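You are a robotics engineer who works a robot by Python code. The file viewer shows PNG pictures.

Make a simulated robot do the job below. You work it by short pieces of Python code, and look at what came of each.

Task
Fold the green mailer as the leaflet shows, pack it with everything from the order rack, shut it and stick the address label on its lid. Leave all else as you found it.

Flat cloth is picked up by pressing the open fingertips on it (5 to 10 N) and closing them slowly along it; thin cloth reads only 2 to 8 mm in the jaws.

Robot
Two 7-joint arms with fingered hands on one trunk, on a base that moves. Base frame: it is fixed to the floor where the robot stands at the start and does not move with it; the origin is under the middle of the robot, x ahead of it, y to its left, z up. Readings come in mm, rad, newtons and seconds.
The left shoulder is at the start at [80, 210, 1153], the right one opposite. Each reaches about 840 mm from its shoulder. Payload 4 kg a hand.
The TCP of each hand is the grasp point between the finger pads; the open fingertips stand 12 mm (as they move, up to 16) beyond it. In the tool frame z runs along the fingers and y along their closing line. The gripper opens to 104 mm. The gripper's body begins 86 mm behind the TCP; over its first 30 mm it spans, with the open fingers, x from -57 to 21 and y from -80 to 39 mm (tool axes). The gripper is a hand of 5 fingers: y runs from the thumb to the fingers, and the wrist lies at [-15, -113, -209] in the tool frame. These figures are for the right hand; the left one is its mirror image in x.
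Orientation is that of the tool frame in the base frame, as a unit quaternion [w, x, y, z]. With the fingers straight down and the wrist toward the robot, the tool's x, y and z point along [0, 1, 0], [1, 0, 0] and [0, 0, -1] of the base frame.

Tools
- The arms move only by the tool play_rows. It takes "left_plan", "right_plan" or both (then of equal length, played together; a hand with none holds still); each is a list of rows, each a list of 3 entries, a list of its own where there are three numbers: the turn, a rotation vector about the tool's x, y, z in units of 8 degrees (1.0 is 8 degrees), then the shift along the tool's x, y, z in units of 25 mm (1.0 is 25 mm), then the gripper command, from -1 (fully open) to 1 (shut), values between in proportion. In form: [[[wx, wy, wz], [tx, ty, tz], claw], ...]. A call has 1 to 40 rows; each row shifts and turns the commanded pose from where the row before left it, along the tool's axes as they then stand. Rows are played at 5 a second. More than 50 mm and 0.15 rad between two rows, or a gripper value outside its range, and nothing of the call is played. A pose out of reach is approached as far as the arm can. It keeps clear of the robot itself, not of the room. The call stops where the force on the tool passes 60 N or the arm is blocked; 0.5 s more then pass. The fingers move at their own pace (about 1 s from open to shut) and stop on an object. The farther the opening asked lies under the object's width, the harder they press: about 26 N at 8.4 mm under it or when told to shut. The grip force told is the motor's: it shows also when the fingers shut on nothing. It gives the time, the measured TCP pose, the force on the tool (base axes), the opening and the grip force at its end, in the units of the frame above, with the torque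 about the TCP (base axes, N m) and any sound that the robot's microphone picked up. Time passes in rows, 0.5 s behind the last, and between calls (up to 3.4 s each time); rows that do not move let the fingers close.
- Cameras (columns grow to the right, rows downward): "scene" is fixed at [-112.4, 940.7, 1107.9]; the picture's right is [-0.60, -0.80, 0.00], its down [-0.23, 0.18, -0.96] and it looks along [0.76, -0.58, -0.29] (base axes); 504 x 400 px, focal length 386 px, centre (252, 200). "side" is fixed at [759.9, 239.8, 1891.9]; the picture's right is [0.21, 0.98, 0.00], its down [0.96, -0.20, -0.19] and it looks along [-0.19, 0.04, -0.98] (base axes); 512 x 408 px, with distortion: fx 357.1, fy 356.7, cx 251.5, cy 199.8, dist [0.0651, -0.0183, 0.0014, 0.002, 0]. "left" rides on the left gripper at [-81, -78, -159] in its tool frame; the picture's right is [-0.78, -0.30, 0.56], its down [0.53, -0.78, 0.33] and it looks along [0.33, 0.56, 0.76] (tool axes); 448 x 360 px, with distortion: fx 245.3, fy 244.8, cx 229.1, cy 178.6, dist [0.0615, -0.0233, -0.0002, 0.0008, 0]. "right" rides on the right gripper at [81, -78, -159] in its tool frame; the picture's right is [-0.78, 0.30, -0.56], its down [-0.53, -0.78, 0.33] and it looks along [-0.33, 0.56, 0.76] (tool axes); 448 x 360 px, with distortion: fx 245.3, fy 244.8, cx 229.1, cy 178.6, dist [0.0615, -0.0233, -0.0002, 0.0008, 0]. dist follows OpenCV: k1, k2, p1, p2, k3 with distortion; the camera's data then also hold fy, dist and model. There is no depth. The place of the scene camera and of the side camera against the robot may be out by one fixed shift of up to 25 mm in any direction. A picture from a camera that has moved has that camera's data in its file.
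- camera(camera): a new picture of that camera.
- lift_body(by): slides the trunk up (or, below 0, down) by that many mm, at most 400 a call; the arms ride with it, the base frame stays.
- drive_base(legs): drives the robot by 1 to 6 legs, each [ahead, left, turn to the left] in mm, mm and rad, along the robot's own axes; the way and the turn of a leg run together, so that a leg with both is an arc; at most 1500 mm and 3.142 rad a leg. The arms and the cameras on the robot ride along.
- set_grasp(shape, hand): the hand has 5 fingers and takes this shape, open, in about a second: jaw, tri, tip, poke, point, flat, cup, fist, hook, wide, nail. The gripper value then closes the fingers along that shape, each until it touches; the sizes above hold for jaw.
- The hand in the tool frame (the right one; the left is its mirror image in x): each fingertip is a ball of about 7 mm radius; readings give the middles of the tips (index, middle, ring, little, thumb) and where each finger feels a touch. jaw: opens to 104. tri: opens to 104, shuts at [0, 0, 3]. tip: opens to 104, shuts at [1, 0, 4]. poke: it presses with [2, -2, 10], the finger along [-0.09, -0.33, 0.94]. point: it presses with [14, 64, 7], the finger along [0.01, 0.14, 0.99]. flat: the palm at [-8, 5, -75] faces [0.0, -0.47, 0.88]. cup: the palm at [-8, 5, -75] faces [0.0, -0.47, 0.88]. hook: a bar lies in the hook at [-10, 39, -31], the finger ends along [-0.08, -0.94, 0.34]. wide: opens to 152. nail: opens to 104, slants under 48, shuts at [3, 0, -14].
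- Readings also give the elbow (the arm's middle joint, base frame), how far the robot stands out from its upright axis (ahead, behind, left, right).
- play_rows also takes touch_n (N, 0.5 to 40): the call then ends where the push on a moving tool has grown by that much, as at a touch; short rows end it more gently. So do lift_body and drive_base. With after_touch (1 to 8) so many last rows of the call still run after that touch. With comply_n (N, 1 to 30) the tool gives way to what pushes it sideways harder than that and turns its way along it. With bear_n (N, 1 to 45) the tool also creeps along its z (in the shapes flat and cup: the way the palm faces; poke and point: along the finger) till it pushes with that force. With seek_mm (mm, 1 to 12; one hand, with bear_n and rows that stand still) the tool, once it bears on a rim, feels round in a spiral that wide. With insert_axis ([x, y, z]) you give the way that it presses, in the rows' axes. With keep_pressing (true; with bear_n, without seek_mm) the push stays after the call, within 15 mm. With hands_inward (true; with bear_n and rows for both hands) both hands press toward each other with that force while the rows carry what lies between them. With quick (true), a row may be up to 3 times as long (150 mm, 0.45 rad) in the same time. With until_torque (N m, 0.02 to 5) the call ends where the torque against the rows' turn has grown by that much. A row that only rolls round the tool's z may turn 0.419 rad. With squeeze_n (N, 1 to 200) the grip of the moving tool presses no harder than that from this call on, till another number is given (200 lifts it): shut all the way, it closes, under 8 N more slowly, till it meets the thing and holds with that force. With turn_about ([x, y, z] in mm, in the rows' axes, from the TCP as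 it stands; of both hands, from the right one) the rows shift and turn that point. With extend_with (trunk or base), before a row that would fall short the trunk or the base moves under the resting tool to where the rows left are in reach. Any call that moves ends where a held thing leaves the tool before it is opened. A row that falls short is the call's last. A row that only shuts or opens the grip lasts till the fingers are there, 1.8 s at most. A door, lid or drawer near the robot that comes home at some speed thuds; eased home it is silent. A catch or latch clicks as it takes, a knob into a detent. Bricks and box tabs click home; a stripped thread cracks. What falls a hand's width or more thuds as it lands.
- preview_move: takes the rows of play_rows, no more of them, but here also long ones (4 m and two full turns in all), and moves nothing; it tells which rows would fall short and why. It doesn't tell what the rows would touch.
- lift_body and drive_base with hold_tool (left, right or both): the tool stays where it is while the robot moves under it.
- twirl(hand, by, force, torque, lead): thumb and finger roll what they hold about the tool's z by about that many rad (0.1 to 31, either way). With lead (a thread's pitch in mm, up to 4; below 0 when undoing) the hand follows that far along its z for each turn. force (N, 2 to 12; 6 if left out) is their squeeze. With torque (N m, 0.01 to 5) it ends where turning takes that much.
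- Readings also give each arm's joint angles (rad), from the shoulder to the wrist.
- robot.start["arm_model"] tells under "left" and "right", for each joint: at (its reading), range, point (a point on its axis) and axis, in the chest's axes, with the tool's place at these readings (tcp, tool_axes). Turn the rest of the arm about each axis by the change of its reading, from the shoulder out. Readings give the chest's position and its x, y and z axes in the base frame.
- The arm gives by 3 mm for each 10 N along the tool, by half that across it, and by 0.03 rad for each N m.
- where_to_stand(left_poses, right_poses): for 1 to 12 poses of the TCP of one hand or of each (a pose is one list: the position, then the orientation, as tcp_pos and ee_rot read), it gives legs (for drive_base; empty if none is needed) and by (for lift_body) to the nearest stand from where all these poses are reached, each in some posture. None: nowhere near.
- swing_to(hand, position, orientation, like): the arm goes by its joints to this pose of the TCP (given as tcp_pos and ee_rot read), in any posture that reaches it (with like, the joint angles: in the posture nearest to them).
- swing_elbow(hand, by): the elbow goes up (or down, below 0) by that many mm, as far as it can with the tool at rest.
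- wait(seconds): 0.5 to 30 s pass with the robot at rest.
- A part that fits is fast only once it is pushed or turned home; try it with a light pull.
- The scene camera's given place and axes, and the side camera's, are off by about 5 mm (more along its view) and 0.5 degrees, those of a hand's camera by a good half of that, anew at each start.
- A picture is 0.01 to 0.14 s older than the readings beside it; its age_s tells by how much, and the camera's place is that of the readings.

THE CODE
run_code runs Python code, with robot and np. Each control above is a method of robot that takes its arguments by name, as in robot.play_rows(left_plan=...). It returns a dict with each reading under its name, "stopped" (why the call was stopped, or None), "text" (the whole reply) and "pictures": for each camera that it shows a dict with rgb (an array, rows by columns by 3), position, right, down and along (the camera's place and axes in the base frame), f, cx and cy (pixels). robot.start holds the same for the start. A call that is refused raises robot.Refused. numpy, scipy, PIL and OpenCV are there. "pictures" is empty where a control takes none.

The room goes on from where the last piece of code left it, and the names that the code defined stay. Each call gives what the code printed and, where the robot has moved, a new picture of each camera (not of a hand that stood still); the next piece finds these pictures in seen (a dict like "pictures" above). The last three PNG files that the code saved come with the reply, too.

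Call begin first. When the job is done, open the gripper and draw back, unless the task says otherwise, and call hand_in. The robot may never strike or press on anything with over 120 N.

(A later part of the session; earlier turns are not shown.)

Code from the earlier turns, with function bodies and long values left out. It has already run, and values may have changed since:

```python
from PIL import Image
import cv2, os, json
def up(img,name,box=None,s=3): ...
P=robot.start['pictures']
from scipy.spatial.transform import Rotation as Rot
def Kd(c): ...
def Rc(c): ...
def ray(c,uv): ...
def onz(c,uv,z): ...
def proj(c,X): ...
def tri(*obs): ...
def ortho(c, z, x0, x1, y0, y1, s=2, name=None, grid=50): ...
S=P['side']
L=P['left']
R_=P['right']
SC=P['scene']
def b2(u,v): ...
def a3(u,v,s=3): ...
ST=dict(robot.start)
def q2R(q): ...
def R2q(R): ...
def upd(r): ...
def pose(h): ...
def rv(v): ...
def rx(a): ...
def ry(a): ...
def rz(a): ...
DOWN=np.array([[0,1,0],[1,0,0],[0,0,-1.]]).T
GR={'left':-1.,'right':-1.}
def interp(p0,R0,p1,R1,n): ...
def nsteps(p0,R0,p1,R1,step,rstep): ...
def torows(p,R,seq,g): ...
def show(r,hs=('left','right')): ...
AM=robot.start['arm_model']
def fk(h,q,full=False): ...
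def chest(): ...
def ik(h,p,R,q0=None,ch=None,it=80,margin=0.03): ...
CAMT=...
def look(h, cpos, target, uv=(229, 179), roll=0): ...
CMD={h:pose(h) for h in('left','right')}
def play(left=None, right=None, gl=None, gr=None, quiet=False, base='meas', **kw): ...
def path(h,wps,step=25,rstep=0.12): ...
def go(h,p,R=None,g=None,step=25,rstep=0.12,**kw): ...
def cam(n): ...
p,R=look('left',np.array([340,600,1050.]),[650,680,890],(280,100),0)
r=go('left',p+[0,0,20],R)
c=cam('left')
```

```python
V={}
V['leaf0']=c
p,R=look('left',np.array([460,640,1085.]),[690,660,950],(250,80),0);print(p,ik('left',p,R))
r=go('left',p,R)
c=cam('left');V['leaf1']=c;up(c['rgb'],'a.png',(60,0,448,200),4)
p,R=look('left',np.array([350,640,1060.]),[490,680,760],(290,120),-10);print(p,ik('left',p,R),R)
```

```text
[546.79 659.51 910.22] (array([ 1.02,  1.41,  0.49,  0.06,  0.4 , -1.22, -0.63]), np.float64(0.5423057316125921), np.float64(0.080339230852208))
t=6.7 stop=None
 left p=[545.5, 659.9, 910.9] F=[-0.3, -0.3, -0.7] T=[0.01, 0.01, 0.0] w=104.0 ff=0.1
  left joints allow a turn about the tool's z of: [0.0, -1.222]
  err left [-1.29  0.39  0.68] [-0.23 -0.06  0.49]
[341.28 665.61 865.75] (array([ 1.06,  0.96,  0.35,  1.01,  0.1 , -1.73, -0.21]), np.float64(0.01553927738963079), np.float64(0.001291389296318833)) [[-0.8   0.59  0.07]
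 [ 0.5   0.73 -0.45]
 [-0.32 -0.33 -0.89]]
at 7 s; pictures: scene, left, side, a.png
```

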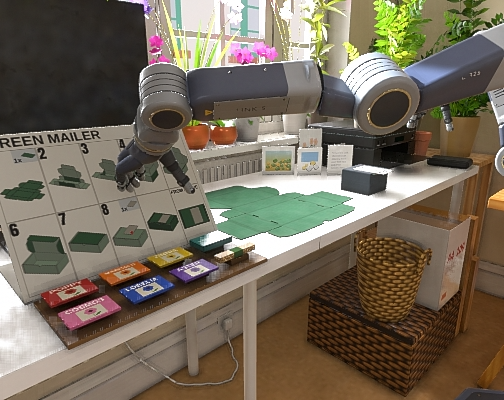

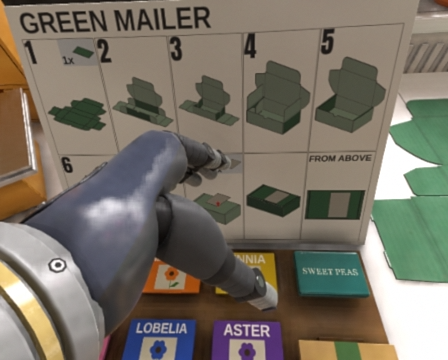

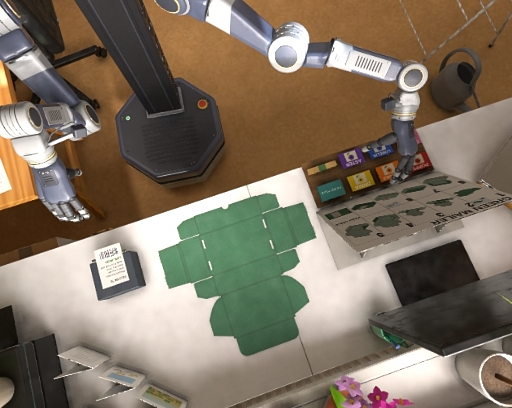

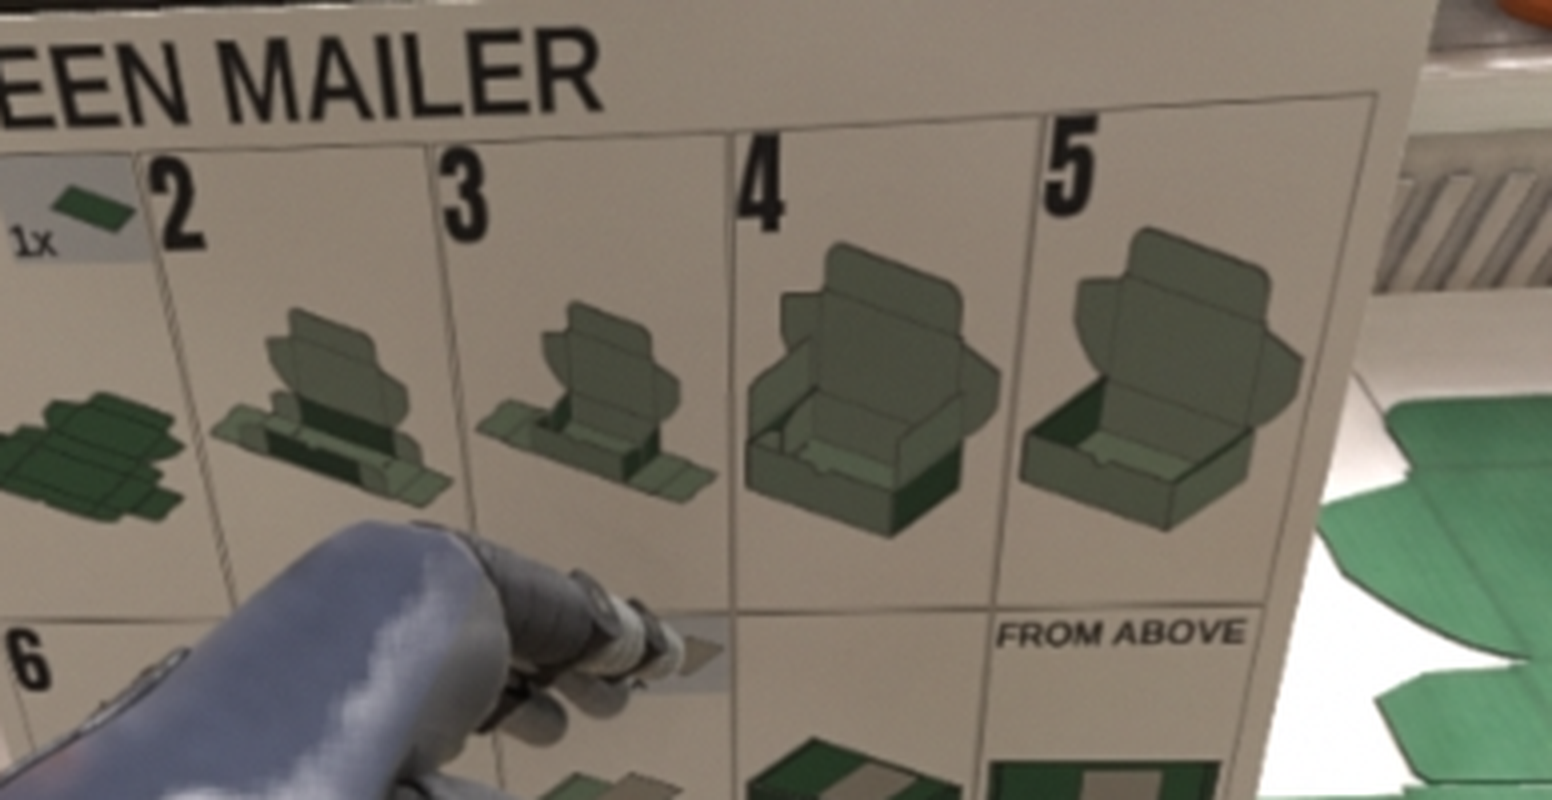

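```python
r=go('left',p,R)
c=cam('left');V['rack0']=c;up(c['rgb'],'a.png',None,3)
p,R=look('left',np.array([300,200,900.]),[600,200,745],(290,100),0);print(p,ik('left',p,R),R)
r=go('left',[380,260,900],DOWN@rx(-15))
print(pose('left'))
```

```text
t=9.6 stop=None
 left p=[339.6, 665.6, 866.3] F=[0.1, 0.4, 0.3] T=[0.0, 0.01, -0.01] w=104.0 ff=0.1
  left joints allow a turn about the tool's z of: [1.047, -1.571]
  err left [-1.68 -0.01  0.55] [ 0.42  0.06 -0.23]
[406.46 240.35 740.31] (array([ 0.35, -0.43,  0.07,  1.92,  0.68, -0.65, -0.17]), np.float64(0.05232189781569714), np.float64(0.006214094050068707)) [[-0.29  0.87  0.39]
 [ 0.81  0.44 -0.38]
 [-0.5   0.21 -0.84]]
t=14.0 stop=None
 left p=[378.0, 262.0, 901.5] F=[-0.3, -0.3, -0.1] T=[0.01, 0.01, 0.02] w=104.0 ff=0.0
  left joints allow a turn about the tool's z of: [0.873, -1.222]
  err left [-2.   2.   1.5] [-0.5  -0.11  0.1 ]
(array([378. , 262. , 901.5]), array([[-0.  ,  0.97,  0.26],
       [ 1.  ,  0.  , -0.01],
       [-0.01,  0.26, -0.97]]))
at 14 s; pictures: scene, left, side, a.png
```

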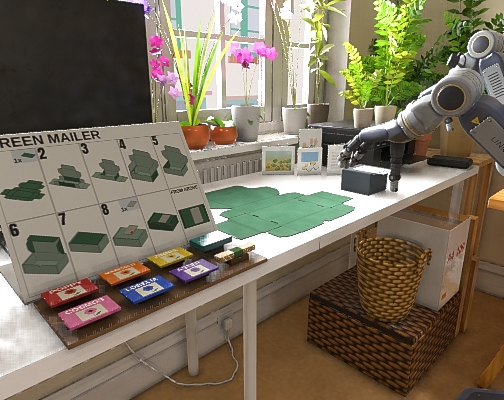

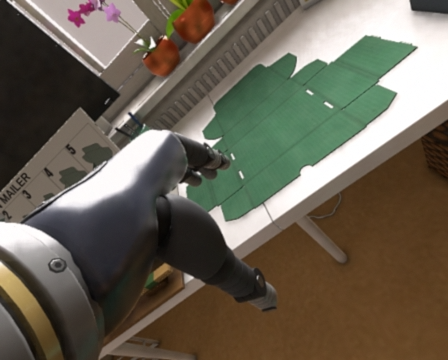

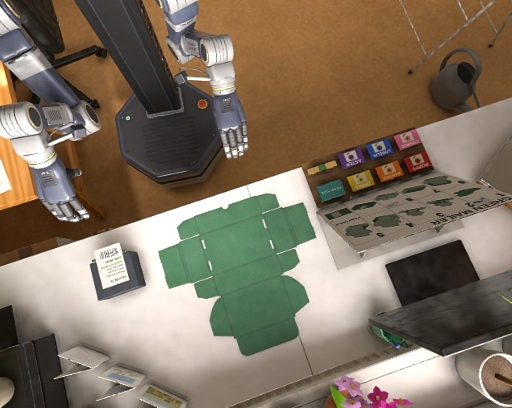

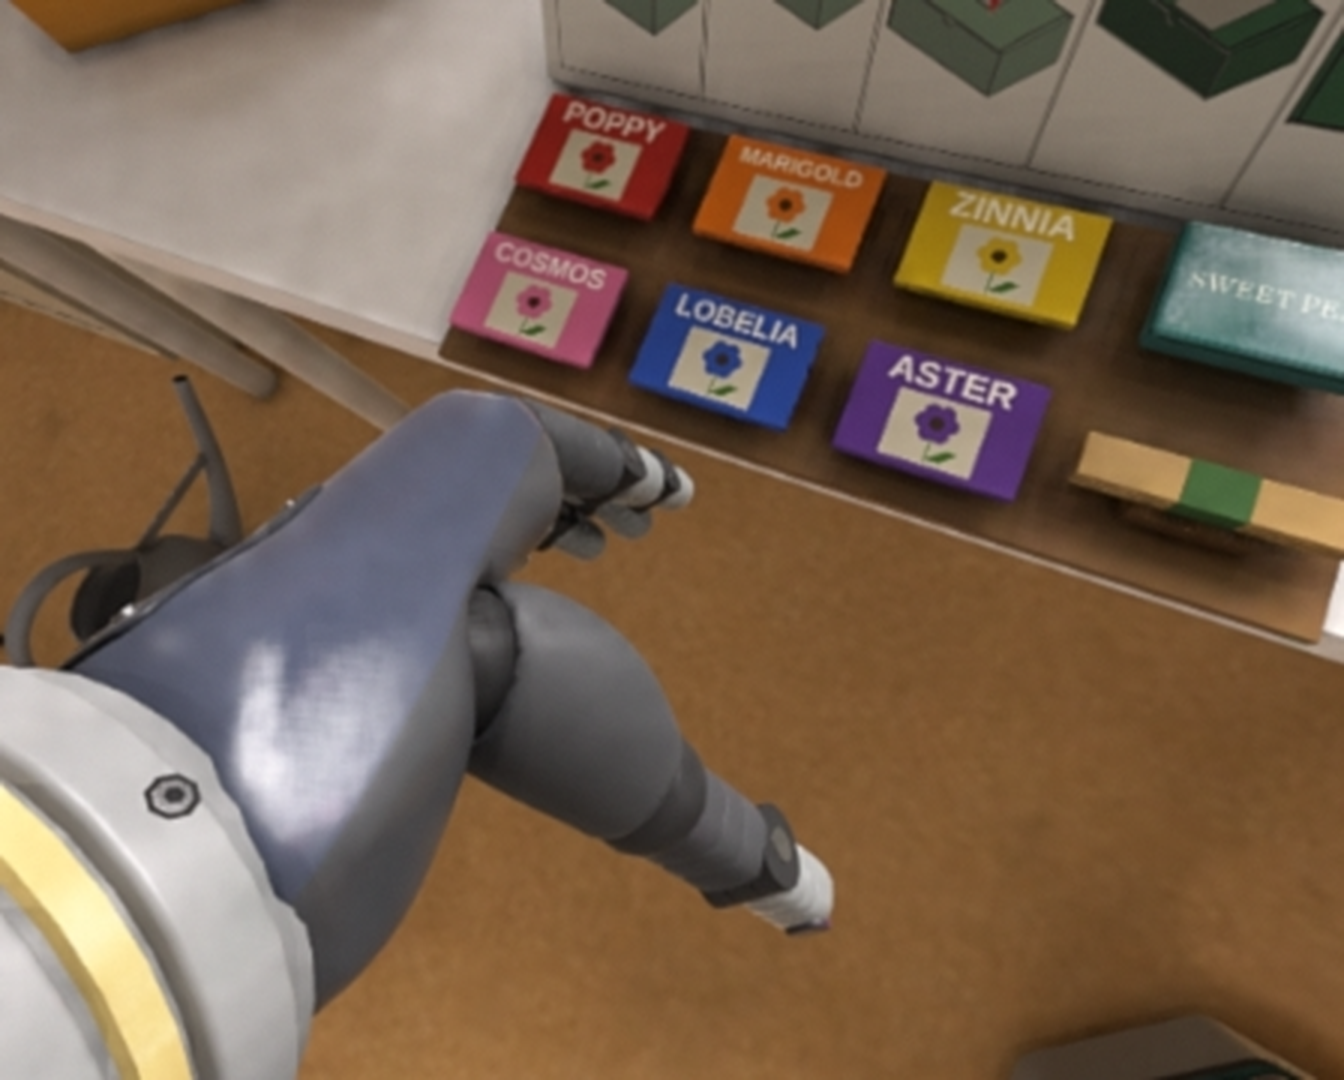

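```python
V['home_l']=cam('left')
r=upd(robot.lift_body(by=130));show(r)
r=upd(robot.drive_base(legs=[[0,160,0],[0,0,0.115],[70,0,0]]));show(r);print(r['robot x, y, heading'],r['chest position'],r['chest axes'])
```

```text
t=16.2 stop=None
 left p=[379.4, 259.7, 1030.9] F=[0.2, -0.5, -0.4] T=[0.01, 0.02, -0.02] w=104.0 ff=0.0
 right p=[477.4, -136.8, 1099.6] F=[0.3, 0.5, -0.4] T=[0.02, -0.01, -0.03] w=103.4 ff=0.1
t=19.5 stop=None
 left p=[417.0, 468.1, 1031.9] F=[0.1, 0.2, -0.1] T=[-0.04, 0.0, 0.0] w=104.0 ff=0.0
 right p=[558.7, 84.8, 1101.0] F=[-0.4, -0.3, -0.2] T=[0.0, -0.01, 0.0] w=103.5 ff=0.1
[68.9, 174.8, 0.108] [71.3, 168.1, 1281.9] [[0.9939, 0.1104, -0.0024], [-0.1104, 0.9939, -0.0003], [0.0024, 0.0005, 1.0]]
at 19 s; pictures: scene, right, left, side
```

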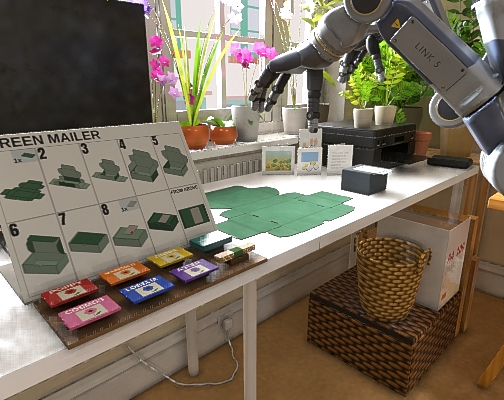

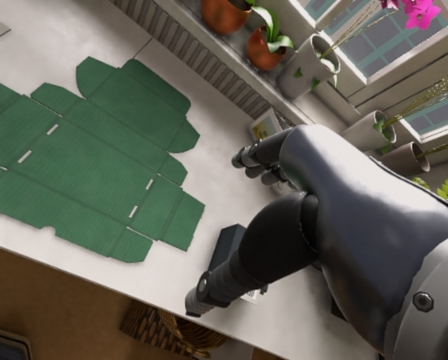

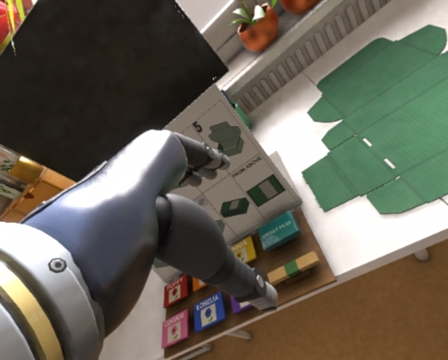

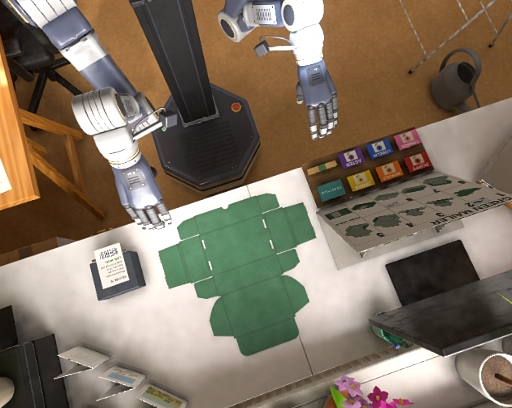

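```python
V['l2']=cam('left');V['r2']=cam('right')
TH=6.4
RB=rz(TH)
r=go('right',[560,60,950],RB@DOWN@rx(-10))
p,R=look('left',np.array([520,330,1000.]),[545,60,1000],(320,110),0);print(p,R,ik('left',p,R))
TIPS={}
for sh in['nail','tip','tri','poke','point','flat','hook','fist','cup','jaw']:
    r=upd(robot.set_grasp(shape=sh,hand='right'))
    for g in(-1,0,0.5,0.8,1):
        r=upd(robot.play_rows(right_plan=[[[0,0,0],[0,0,0],g]]*3))
        TIPS[sh,g]=np.array(r['right_fingertips']);print(sh,g,r['right_width'],r['right_fingertips'])
        if sh in('poke','point','flat','fist','cup') and g==0: break
GR['right']=1
print(pose('right'))
```

```text
t=21.3 stop=None
 right p=[559.9, 60.5, 949.7] F=[0.3, -0.5, -0.2] T=[0.01, 0.01, 0.02] w=103.5 ff=0.0
  right joints allow a turn about the tool's z of: [3.491, -4.014]
  err right [-0.1  0.5 -0.3] [0.14 0.18 0.2 ]
[595.54 170.29 914.85] [[ 0.81  0.55 -0.21]
 [ 0.17 -0.55 -0.82]
 [-0.57  0.62 -0.54]] (array([-0.03,  0.71, -0.12,  0.48,  1.65, -1.42, -1.34]), np.float64(0.024161073503782042), np.float64(0.0034864453760558977))
nail -1 98.8 [[0.0, 58.4, 2.0], [-8.8, -4.4, -47.6], [-24.9, -7.7, -54.9], [-37.0, -9.2, -60.7], [-0.6, -59.6, 2.1]]
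nail 0 51.2 [[0.8, 33.7, -11.5], [-9.0, -4.7, -48.1], [-24.5, -7.2, -56.2], [-37.0, -8.0, -61.5], [0.7, -33.6, -12.1]]
nail 0.5 25.6 [[2.7, 20.2, -13.6], [-9.6, -4.0, -46.9], [-24.5, -7.2, -56.2], [-36.3, -8.1, -62.7], [1.8, -19.5, -14.6]]
nail 0.8 10.7 [[3.1, 12.4, -14.1], [-9.6, -4.0, -46.9], [-24.5, -7.2, -56.2], [-36.8, -8.4, -62.1], [2.7, -13.2, -16.0]]
nail 1 0.2 [[5.1, 3.2, -14.3], [-8.8, -4.3, -53.3], [-25.2, -7.2, -61.0], [-35.8, -7.1, -67.6], [1.2, -5.2, -15.7]]
tip -1 97.8 [[-0.8, 58.3, 2.8], [-8.8, -4.1, -46.7], [-25.4, -7.2, -56.0], [-37.1, -7.4, -62.1], [-0.6, -58.8, 0.9]]
tip 0 50.9 [[-0.5, 33.4, 4.3], [-8.8, -4.1, -46.7], [-25.4, -7.2, -56.0], [-37.1, -7.4, -62.1], [0.3, -33.5, 3.5]]
tip 0.5 25.3 [[0.0, 18.8, 3.9], [-8.8, -4.1, -46.7], [-24.6, -7.2, -56.4], [-35.6, -8.0, -61.7], [0.0, -21.1, 3.0]]
tip 0.8 8.9 [[1.3, 12.1, 3.7], [-7.6, -3.7, -47.4], [-25.3, -7.4, -56.5], [-35.6, -8.0, -61.7], [-0.3, -13.8, 1.9]]
tip 1 0.2 [[1.7, 5.2, 3.6], [-7.6, -4.1, -52.7], [-24.7, -6.8, -61.8], [-36.2, -7.5, -67.5], [-3.3, -2.4, 2.2]]
tri -1 97.3 [[8.6, 57.4, 2.4], [-8.2, 59.3, 4.5], [-24.2, -7.0, -54.5], [-36.2, -7.3, -62.0], [-0.2, -59.2, 2.0]]
tri 0 51.4 [[8.2, 33.5, 3.8], [-9.7, 32.7, 4.2], [-24.9, -6.4, -55.7], [-36.8, -8.5, -62.2], [-0.5, -32.9, 3.1]]
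tri 0.5 25.3 [[9.0, 19.4, 3.8], [-8.9, 20.4, 4.5], [-24.9, -6.4, -55.7], [-35.4, -8.4, -61.4], [-0.1, -20.3, 3.9]]
tri 0.8 9.8 [[8.9, 12.1, 4.2], [-9.2, 12.1, 3.7], [-25.2, -7.0, -54.4], [-36.9, -7.4, -61.6], [0.6, -13.1, 2.7]]
tri 1 0.0 [[9.2, 1.8, 4.3], [-9.3, 0.4, 2.0], [-25.1, -7.0, -60.6], [-35.9, -8.7, -65.8], [0.1, -1.1, 0.7]]
poke -1 0.0 [[3.2, -0.9, 3.4], [-9.0, -3.9, -46.9], [-24.3, -7.8, -55.5], [-36.9, -8.5, -61.5], [6.0, -3.1, -40.5]]
poke 0 0.0 [[2.1, -0.1, 2.8], [-9.0, -3.9, -46.9], [-24.3, -7.8, -55.5], [-36.9, -8.5, -61.5], [6.0, -3.1, -40.5]]
point -1 0.0 [[12.7, 58.3, 3.0], [-9.8, -7.0, -56.8], [-24.3, -9.9, -62.9], [-37.4, -10.0, -65.8], [18.7, 31.0, -27.5]]
point 0 0.0 [[12.7, 58.3, 3.0], [-9.8, -7.0, -56.8], [-24.3, -9.9, -62.9], [-37.4, -10.0, -65.8], [18.7, 31.0, -27.5]]
flat -1 0.0 [[10.9, 91.4, -19.5], [-11.0, 106.7, -19.2], [-33.8, 98.4, -23.8], [-54.4, 74.9, -35.5], [41.0, 56.3, -46.8]]
flat 0 0.0 [[11.1, 93.0, -19.9], [-11.0, 106.7, -19.2], [-33.8, 98.4, -23.8], [-54.4, 74.9, -35.5], [41.0, 56.3, -46.8]]
hook -1 39.7 [[8.2, 33.7, -17.1], [-10.6, 37.0, -9.9], [-27.7, 30.9, -16.3], [-47.9, 22.4, -30.2], [50.1, 49.0, -41.9]]
hook 0 20.2 [[7.0, 10.7, -33.3], [-9.5, 12.7, -28.9], [-26.7, 8.9, -33.5], [-43.8, 4.6, -45.3], [49.2, 48.1, -42.0]]
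hook 0.5 10.0 [[7.1, 6.2, -42.6], [-9.9, 6.1, -39.5], [-27.8, 1.8, -43.9], [-45.4, 0.4, -53.7], [49.0, 49.1, -41.7]]
hook 0.8 4.9 [[7.1, 3.0, -50.1], [-10.0, 3.7, -46.7], [-26.9, 1.0, -51.1], [-43.9, -1.0, -58.2], [42.1, 50.4, -43.1]]
hook 1 0.5 [[7.7, 2.7, -58.2], [-10.8, 2.8, -57.3], [-27.2, -0.5, -57.5], [-44.2, -1.3, -61.8], [38.8, 52.7, -42.6]]
fist -1 96.1 [[6.5, -5.3, -57.6], [-9.9, -7.2, -57.7], [-24.8, -9.6, -63.0], [-37.6, -9.5, -67.0], [20.0, 17.7, -18.9]]
fist 0 96.1 [[6.5, -5.3, -57.6], [-9.9, -7.2, -57.7], [-24.8, -9.6, -63.0], [-37.6, -9.5, -67.0], [20.0, 17.7, -18.9]]
cup -1 59.6 [[20.2, 98.4, -28.8], [-8.8, 110.4, -24.4], [-37.5, 100.9, -28.2], [-65.1, 77.1, -39.3], [54.2, 39.1, -33.5]]
cup 0 29.7 [[16.1, 84.8, -14.4], [-9.7, 93.3, -7.1], [-35.8, 84.5, -12.2], [-61.2, 63.9, -25.5], [52.7, 41.0, -34.8]]
jaw -1 98.8 [[5.3, 59.0, 2.6], [-11.3, 58.5, 4.7], [-28.0, 59.1, -0.1], [-43.0, 54.5, -19.4], [-0.1, -60.2, 2.1]]
jaw 0 51.8 [[6.3, 33.2, 4.0], [-10.9, 32.5, 4.2], [-27.9, 34.0, -0.1], [-43.0, 35.6, -12.0], [-0.7, -33.4, 2.6]]
jaw 0.5 25.3 [[6.2, 20.1, 3.6], [-11.2, 21.4, 3.6], [-27.9, 21.6, -0.6], [-43.5, 23.5, -13.3], [0.1, -21.4, 2.7]]
jaw 0.8 10.4 [[5.2, 13.2, 4.5], [-11.8, 12.0, 4.7], [-27.6, 13.9, -0.4], [-42.8, 13.6, -12.0], [-0.6, -13.0, 3.4]]
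jaw 1 0.2 [[7.5, -0.1, 2.3], [-10.7, 3.3, 3.0], [-27.4, 4.1, 0.5], [-43.1, 5.7, -12.2], [-1.1, 4.0, -0.8]]
(array([560. ,  60.1, 949.7]), array([[-0.11,  0.98,  0.17],
       [ 0.99,  0.11,  0.02],
       [ 0.  ,  0.17, -0.99]]))
at 95 s; pictures: scene, right, side
```

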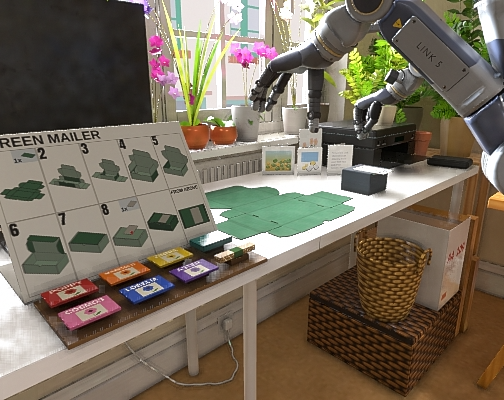

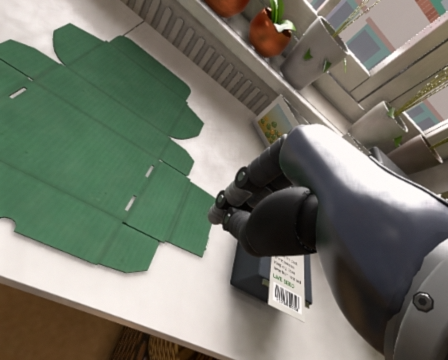

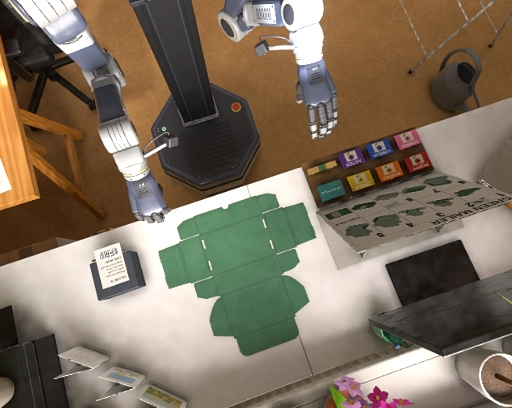

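```python
upd(robot.set_grasp(shape='poke',hand='left'))
p,R=look('left',np.array([490,370,985.]),[535,60,985],(320,110),0)
r=go('left',p,R)
ims=[]
for sh,g in[('nail',0.3),('nail',1),('poke',1),('tip',0.5),('point',1),('jaw',0.5)]:
    upd(robot.set_grasp(shape=sh,hand='right'))
    r=upd(robot.play_rows(right_plan=[[[0,0,0],[0,0,0],g]]*3));GR['right']=g
    c=cam('left');V['hand_%s_%s'%(sh,g)]=c
    ims.append(cv2.resize(c['rgb'][0:200,220:448],None,fx=2.4,fy=2.4,interpolation=cv2.INTER_CUBIC))
Image.fromarray(np.vstack([np.hstack(ims[:3]),np.hstack(ims[3:])])).save('a.png')
```

```text
t=100.3 stop=None
 left p=[575.1, 211.1, 901.1] F=[-0.1, 0.6, 0.7] T=[-0.02, -0.02, -0.01] w=0.0 ff=0.0
  left joints allow a turn about the tool's z of: [0.349, -3.316]
  err left [ 1.39 -3.32  1.25] [-0.03 -0.11 -0.2 ]
at 119 s; pictures: scene, right, left, side, a.png
```

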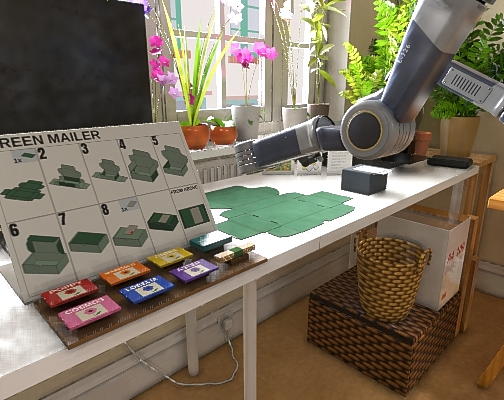

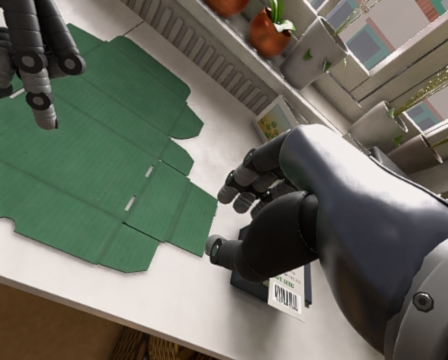

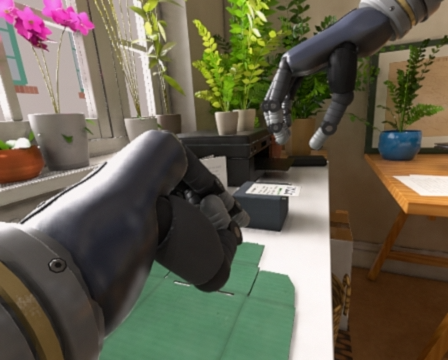

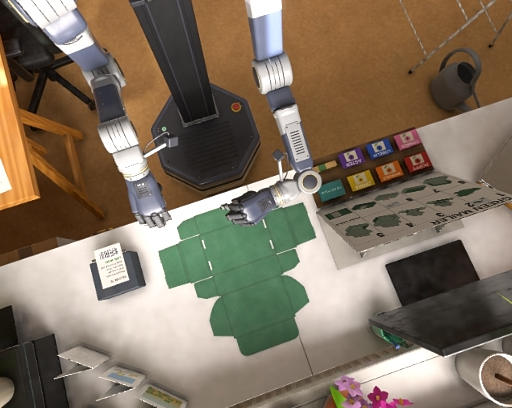

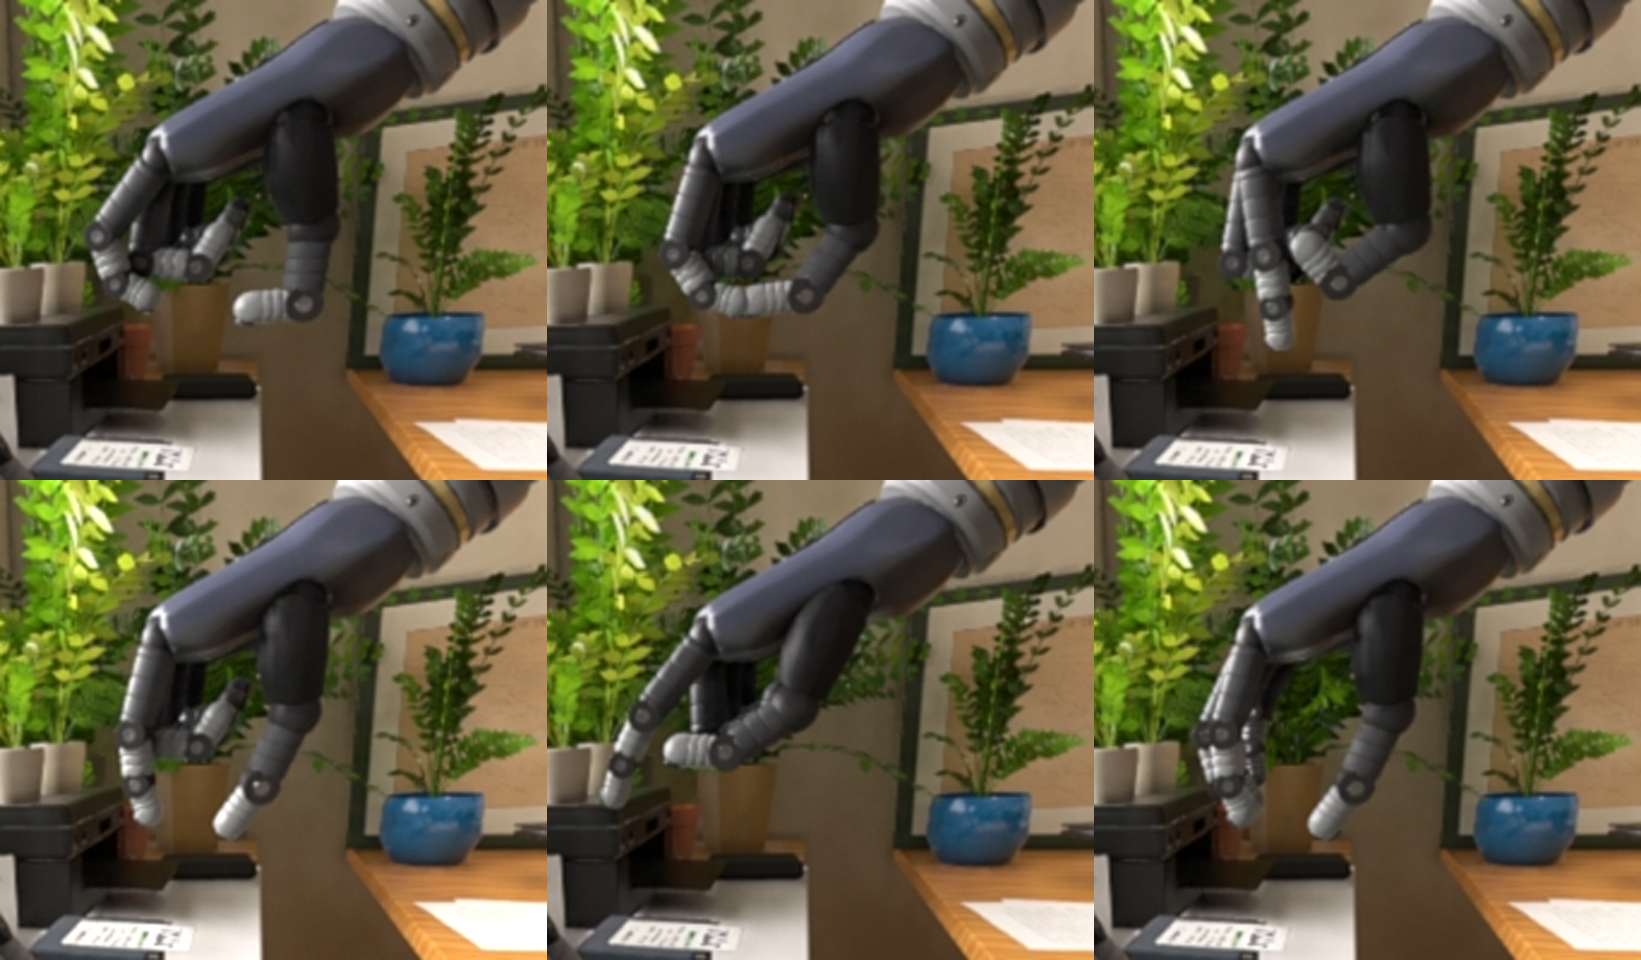

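```python
r=go('left',[520,400,930],RB@DOWN@rx(-15),quiet=True)
upd(robot.set_grasp(shape='poke',hand='right'));GR['right']=1
def tip(h,i=0):
    p,R=pose(h);return p+R@np.array(ST[h+'_fingertips'][i])
PK={'right':np.array([2.5,-0.4,3.0]),'left':np.array([-2.5,-0.4,3.0])}
def gotip(h,pt,R,off=None,**kw):
    off=PK[h] if off is None else np.array(off,float)
    return go(h,np.array(pt,float)-R@off,R,**kw)
def probe(h,xy,R,z0=765,z1=742,n=2):
    gotip(h,[xy[0],xy[1],z0],R,quiet=True)
    r=gotip(h,[xy[0],xy[1],z1],R,step=1.5,touch_n=n,quiet=True)
    t=tip(h);F=r[h+'_force'];p,R_=pose(h)
    print(xy,'tipz',t,'nom',(p+R_@PK[h]),'F',F,r['stopped'],[ (k,v) for k,v in r.items() if 'touch' in k])
    gotip(h,[xy[0],xy[1],z0],R,quiet=True)
RP=RB@DOWN@rx(-19)
gotip('right',[560,0,800],RP)
for xy in[(570,0),(640,200),(690,0),(560,150)]:
    probe('right',xy,RP)
```

```text
t=126.3 stop=None
 right p=[558.8, -2.1, 802.9] F=[-0.1, 0.4, 0.9] T=[-0.01, 0.01, 0.01] w=0.1 ff=0.0
  right joints allow a turn about the tool's z of: [0.0, 0.0]
  err right [-0.88  0.45 -0.07] [ 0.29 -0.22 -0.19]
(570, 0) tipz [573.19   1.46 742.73] nom [572.3    1.76 742.44] F [-1.3, -0.3, -0.2] None []
(640, 200) tipz [640.29 201.15 744.32] nom [639.4  201.45 744.03] F [0.0, 0.9, -0.3] None []
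(690, 0) tipz [691.62   0.23 744.92] nom [690.73   0.54 744.62] F [0.8, -0.5, 0.4] stopped in row 15 (right hand): the force on the tool changed by as much as was asked; the commanded pose now lies on the row's line, as far along as the tool got [('right_touch', [[3.3, 0.8, 9.6], None, None, None, None])]
(560, 150) tipz [562.01 149.72 744.52] nom [560.43 150.74 744.43] F [0.5, -0.1, -0.2] stopped in row 16 (right hand): the force on the tool changed by as much as was asked; the commanded pose now lies on the row's line, as far along as the tool got []
at 152 s; pictures: scene, right, left, side
```

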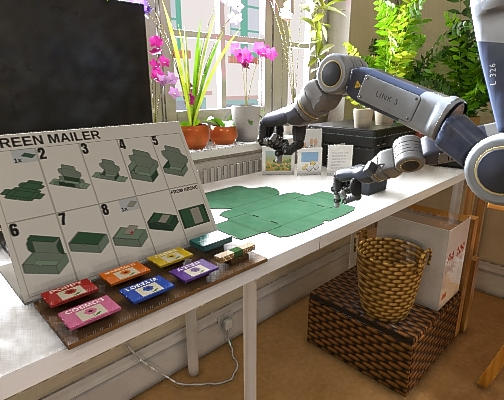

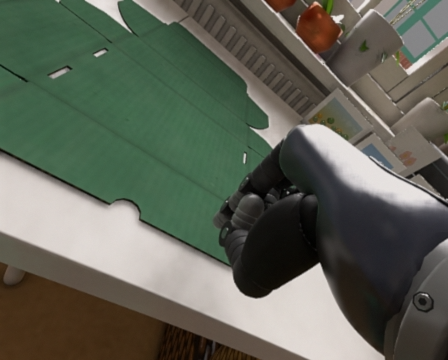

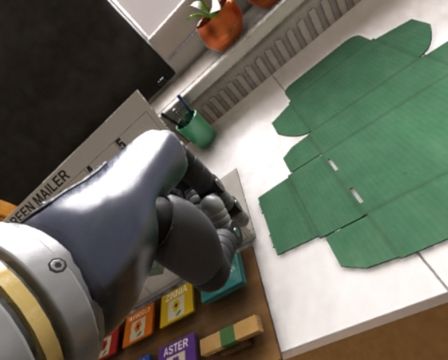

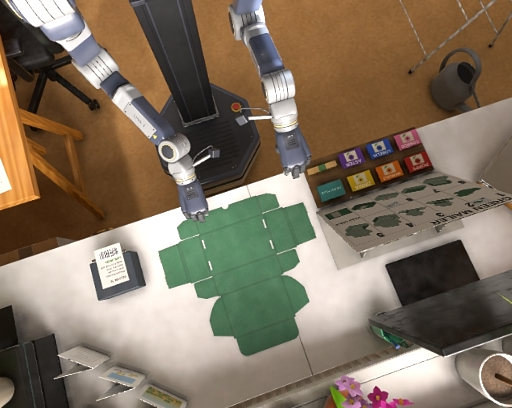

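```python
V['r3']=cam('right')
def probe(h,xy,R,z0=755,z1=730,n=3):
    gotip(h,[xy[0],xy[1],z0+5],R,quiet=True)
    r=gotip(h,[xy[0],xy[1],z1],R,step=1.0,touch_n=n,quiet=True)
    t=tip(h);F=r[h+'_force'];p,R_=pose(h)
    print(xy,'tipz',t,'nom',(p+R_@PK[h]),'F',F,bool(r['stopped']),[ (k,v) for k,v in r.items() if 'touch' in k])
    gotip(h,[xy[0],xy[1],z0+5],R,quiet=True)
for xy in[(640,200),(570,0),(515,200)]:
    probe('right',xy,RP)
up(V['r3']['rgb'],'a.png',(0,100,260,300),5)
```

```text
(640, 200) tipz [642.89 198.4  745.18] nom [641.42 199.04 745.22] F [-0.4, 0.3, 0.1] True []
(570, 0) tipz [569.49   0.51 741.68] nom [568.02   1.15 741.73] F [-0.2, -0.3, 1.5] True [('right_touch', [[4.4, 1.5, 10.0], None, None, None, None])]
(515, 200) tipz [518.1  197.09 741.12] nom [516.93 197.56 740.95] F [0.3, 0.4, 1.7] True [('right_touch', [[4.0, 2.0, 10.0], None, None, None, None])]
at 176 s; pictures: scene, right, side, a.png
```

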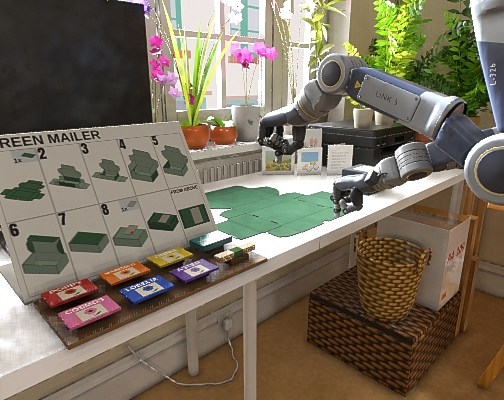

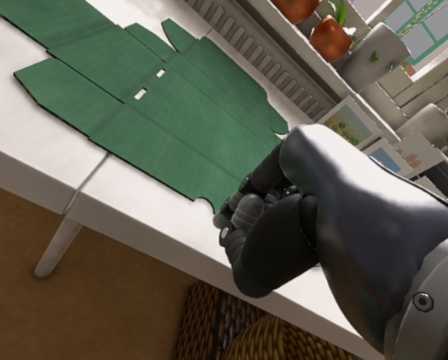

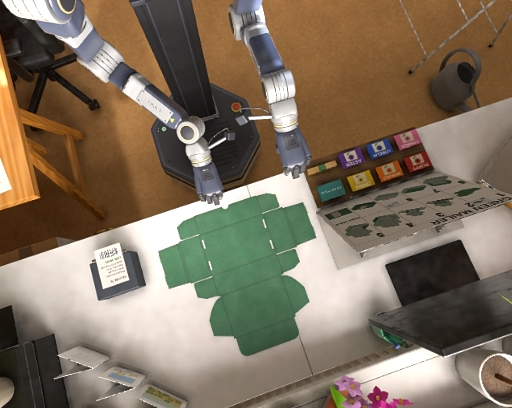

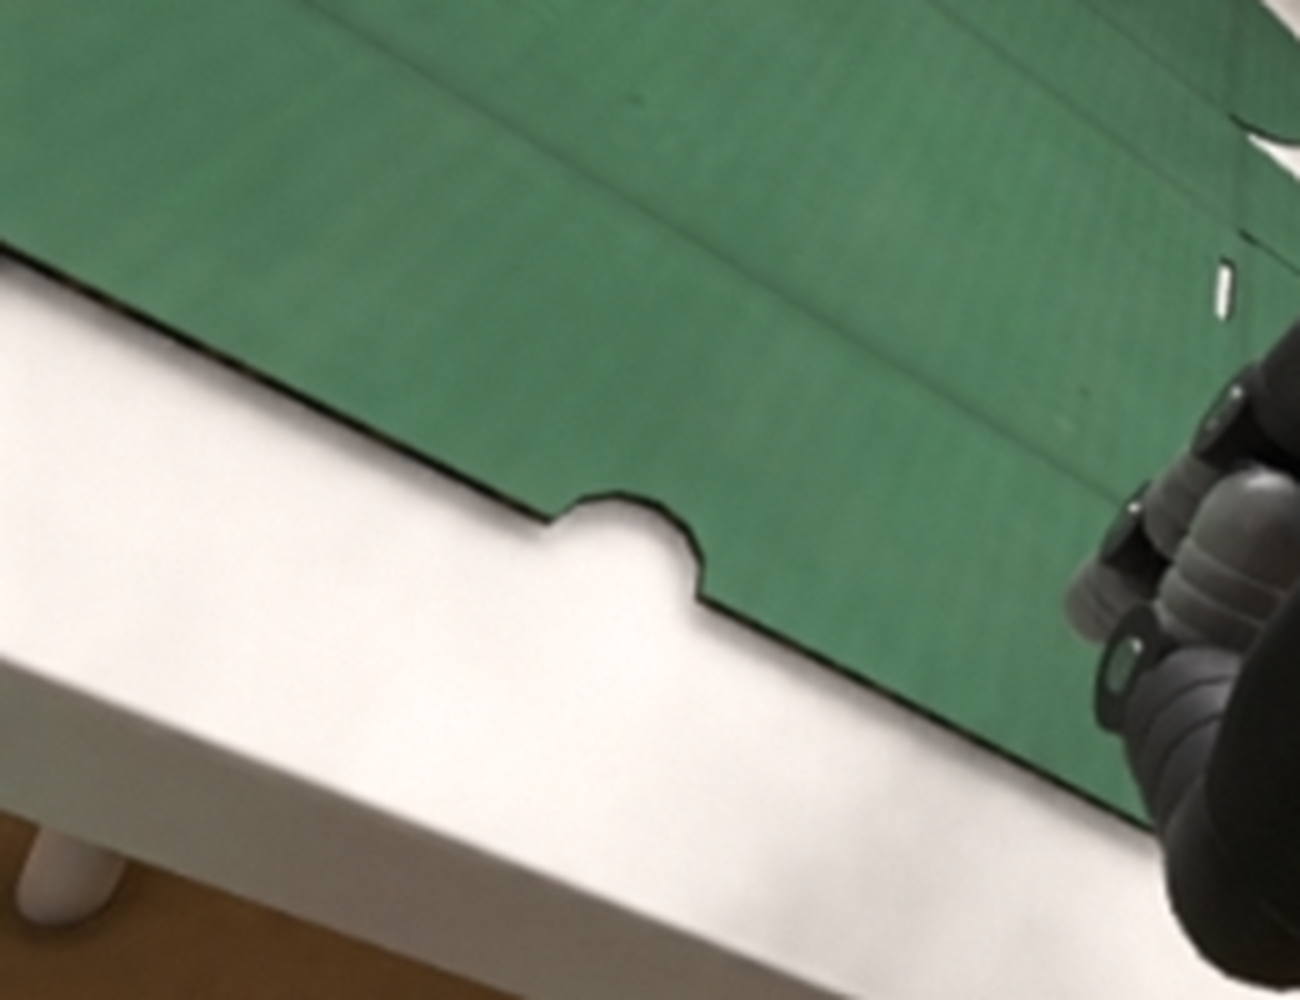

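```python
import time
def snap(h):
    c=dict(cam(h)); c['tp'],c['tR']=pose(h); c['h']=h; return c
CAL=[]
go('right',[520,100,900],RP,quiet=True)
views=[([560,60,900],RB@DOWN@rx(15)),([620,80,880],RB@rz(35)@DOWN@rx(10)),([700,60,900],RB@rz(70)@DOWN@rx(10)),([560,120,950],RB@rz(-10)@DOWN@rx(10)@ry(-10)),([540,100,830],RB@rz(10)@DOWN@rx(-10)),([600,40,960],RB@rz(20)@DOWN@rx(20)@ry(15))]
for p,R in views:
    q,e1,e2=ik('right',np.array(p,float),R)
    print(p,q,round(e1,1),round(e2,1))
    if e1<2 and e2<1:
        go('right',p,R,quiet=True,step=35);CAL.append(snap('right'))
go('right',[560,-80,950],RP,quiet=True,step=35)
Image.fromarray(np.vstack([np.hstack([c['rgb'] for c in (CAL*2)[i:i+3]]) for i in(0,3)])).save('a.png')
```

```text
[560, 60, 900] [ 0.34  0.37 -0.56  1.66  0.11 -1.6   0.24] 0.0 0.0
[620, 80, 880] [ 0.35  0.54 -0.56  1.35  0.46 -1.38 -0.4 ] 0.0 0.0
[700, 60, 900] [ 0.28  0.97 -0.56  0.71  0.89 -1.41 -1.17] 0.1 0.0
[560, 120, 950] [ 0.09  0.54 -0.66  1.65 -0.1  -1.82  0.61] 0.2 0.0
[540, 100, 830] [ 0.48 -0.15 -0.6   1.72 -0.02 -0.78 -0.09] 0.2 0.0
[600, 40, 960] [ 0.41  0.7  -0.45  1.38  0.6  -1.75 -0.06] 0.2 0.0
at 190 s; pictures: scene, right, side, a.png
```

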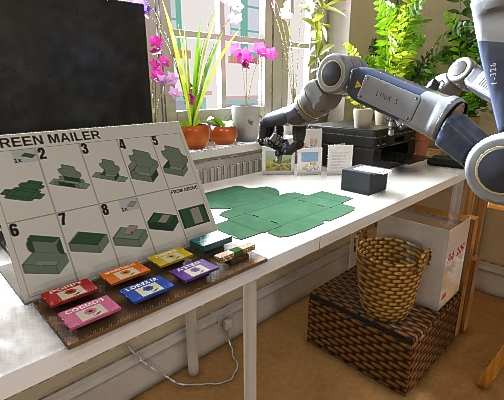

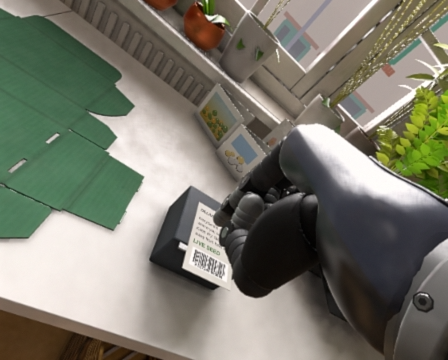

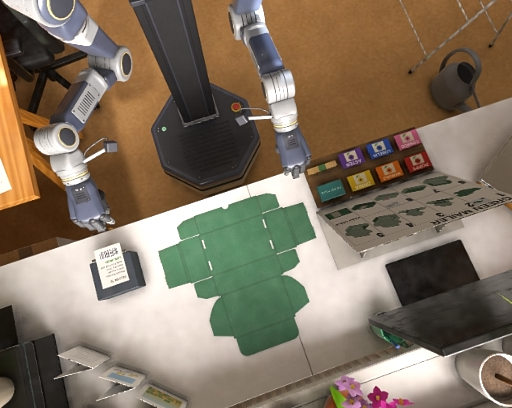

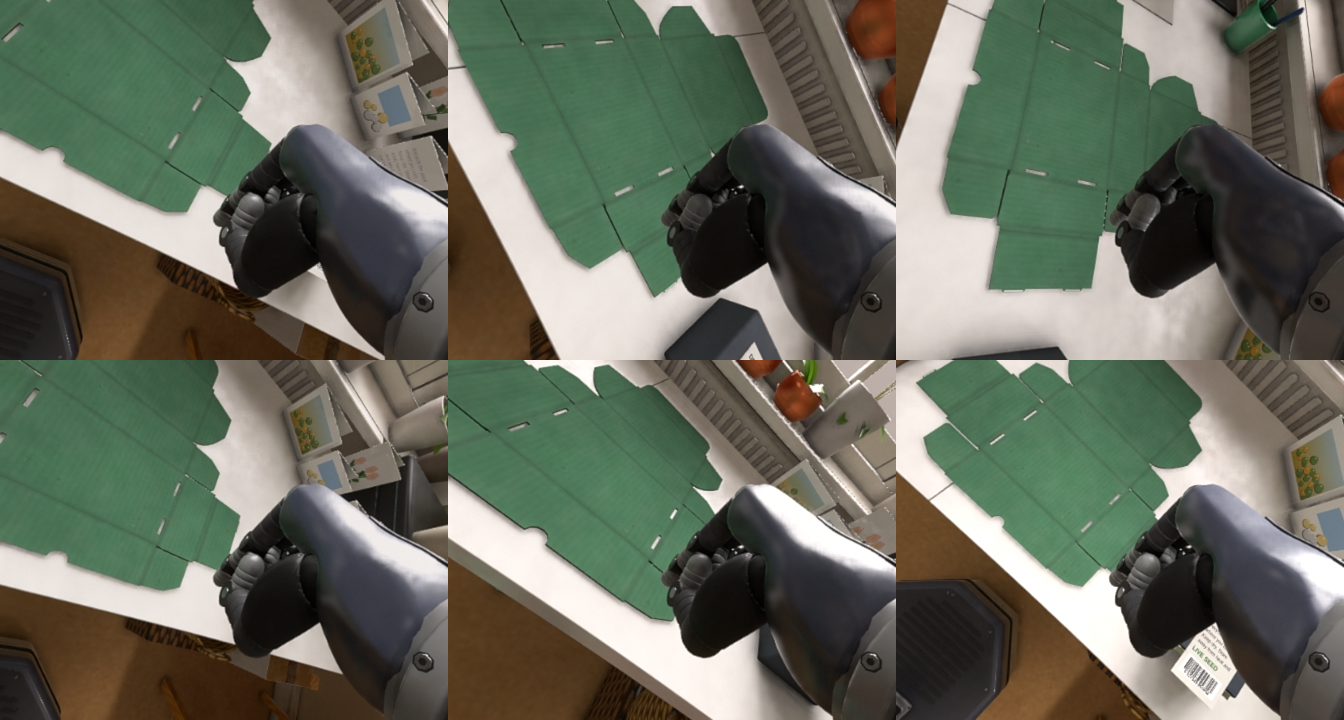

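```python
views=[([520,340,900],RB@DOWN@rx(15)),([580,340,880],RB@rz(-35)@DOWN@rx(10)),([620,300,900],RB@rz(-65)@DOWN@rx(10)),([540,300,950],RB@rz(10)@DOWN@rx(10)@ry(10)),([520,300,830],RB@rz(-10)@DOWN@rx(-10)),([560,370,960],RB@rz(-20)@DOWN@rx(20)@ry(-15))]
for p,R in views:
    q,e1,e2=ik('left',np.array(p,float),R)
    print(p,q,round(e1,1),round(e2,1),np.array(p)+R@[15,-113,-209])
    if e1<2 and e2<1:
        go('left',p,R,quiet=True,step=35);CAL.append(snap('left'))
go('left',[480,400,950],RP,quiet=True,step=35)
Image.fromarray(np.vstack([np.hstack([c['rgb'] for c in (CAL*2)[i:i+3]]) for i in(6,9)])).save('a.png')
```

```text
[520, 340, 900] [-0.03  0.33 -0.23  1.66 -0.02 -1.61  0.26] 0.0 0.0 [ 463.61  348.77 1131.13]
[580, 340, 880] [ 0.06  0.46 -0.23  1.39  0.3  -1.41 -0.43] 0.0 0.0 [ 521.34  389.07 1105.45]
[620, 300, 900] [ 0.01  0.72 -0.28  1.07  0.55 -1.47 -0.88] 0.0 0.0 [ 593.73  371.82 1125.45]
[540, 300, 950] [-0.22  0.5  -0.31  1.61 -0.27 -1.8   0.53] 0.1 0.0 [ 474.04  258.15 1174.89]
[520, 300, 830] [-0.05 -0.08 -0.27  1.68 -0.17 -0.79  0.21] 0.0 0.0 [ 373.66  324.24 1016.2 ]
[560, 370, 960] [ 0.09  0.63 -0.08  1.41  0.37 -1.81 -0.11] 0.2 0.0 [ 538.74  445.7  1184.7 ]
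at 202 s; pictures: scene, left, side, a.png
```

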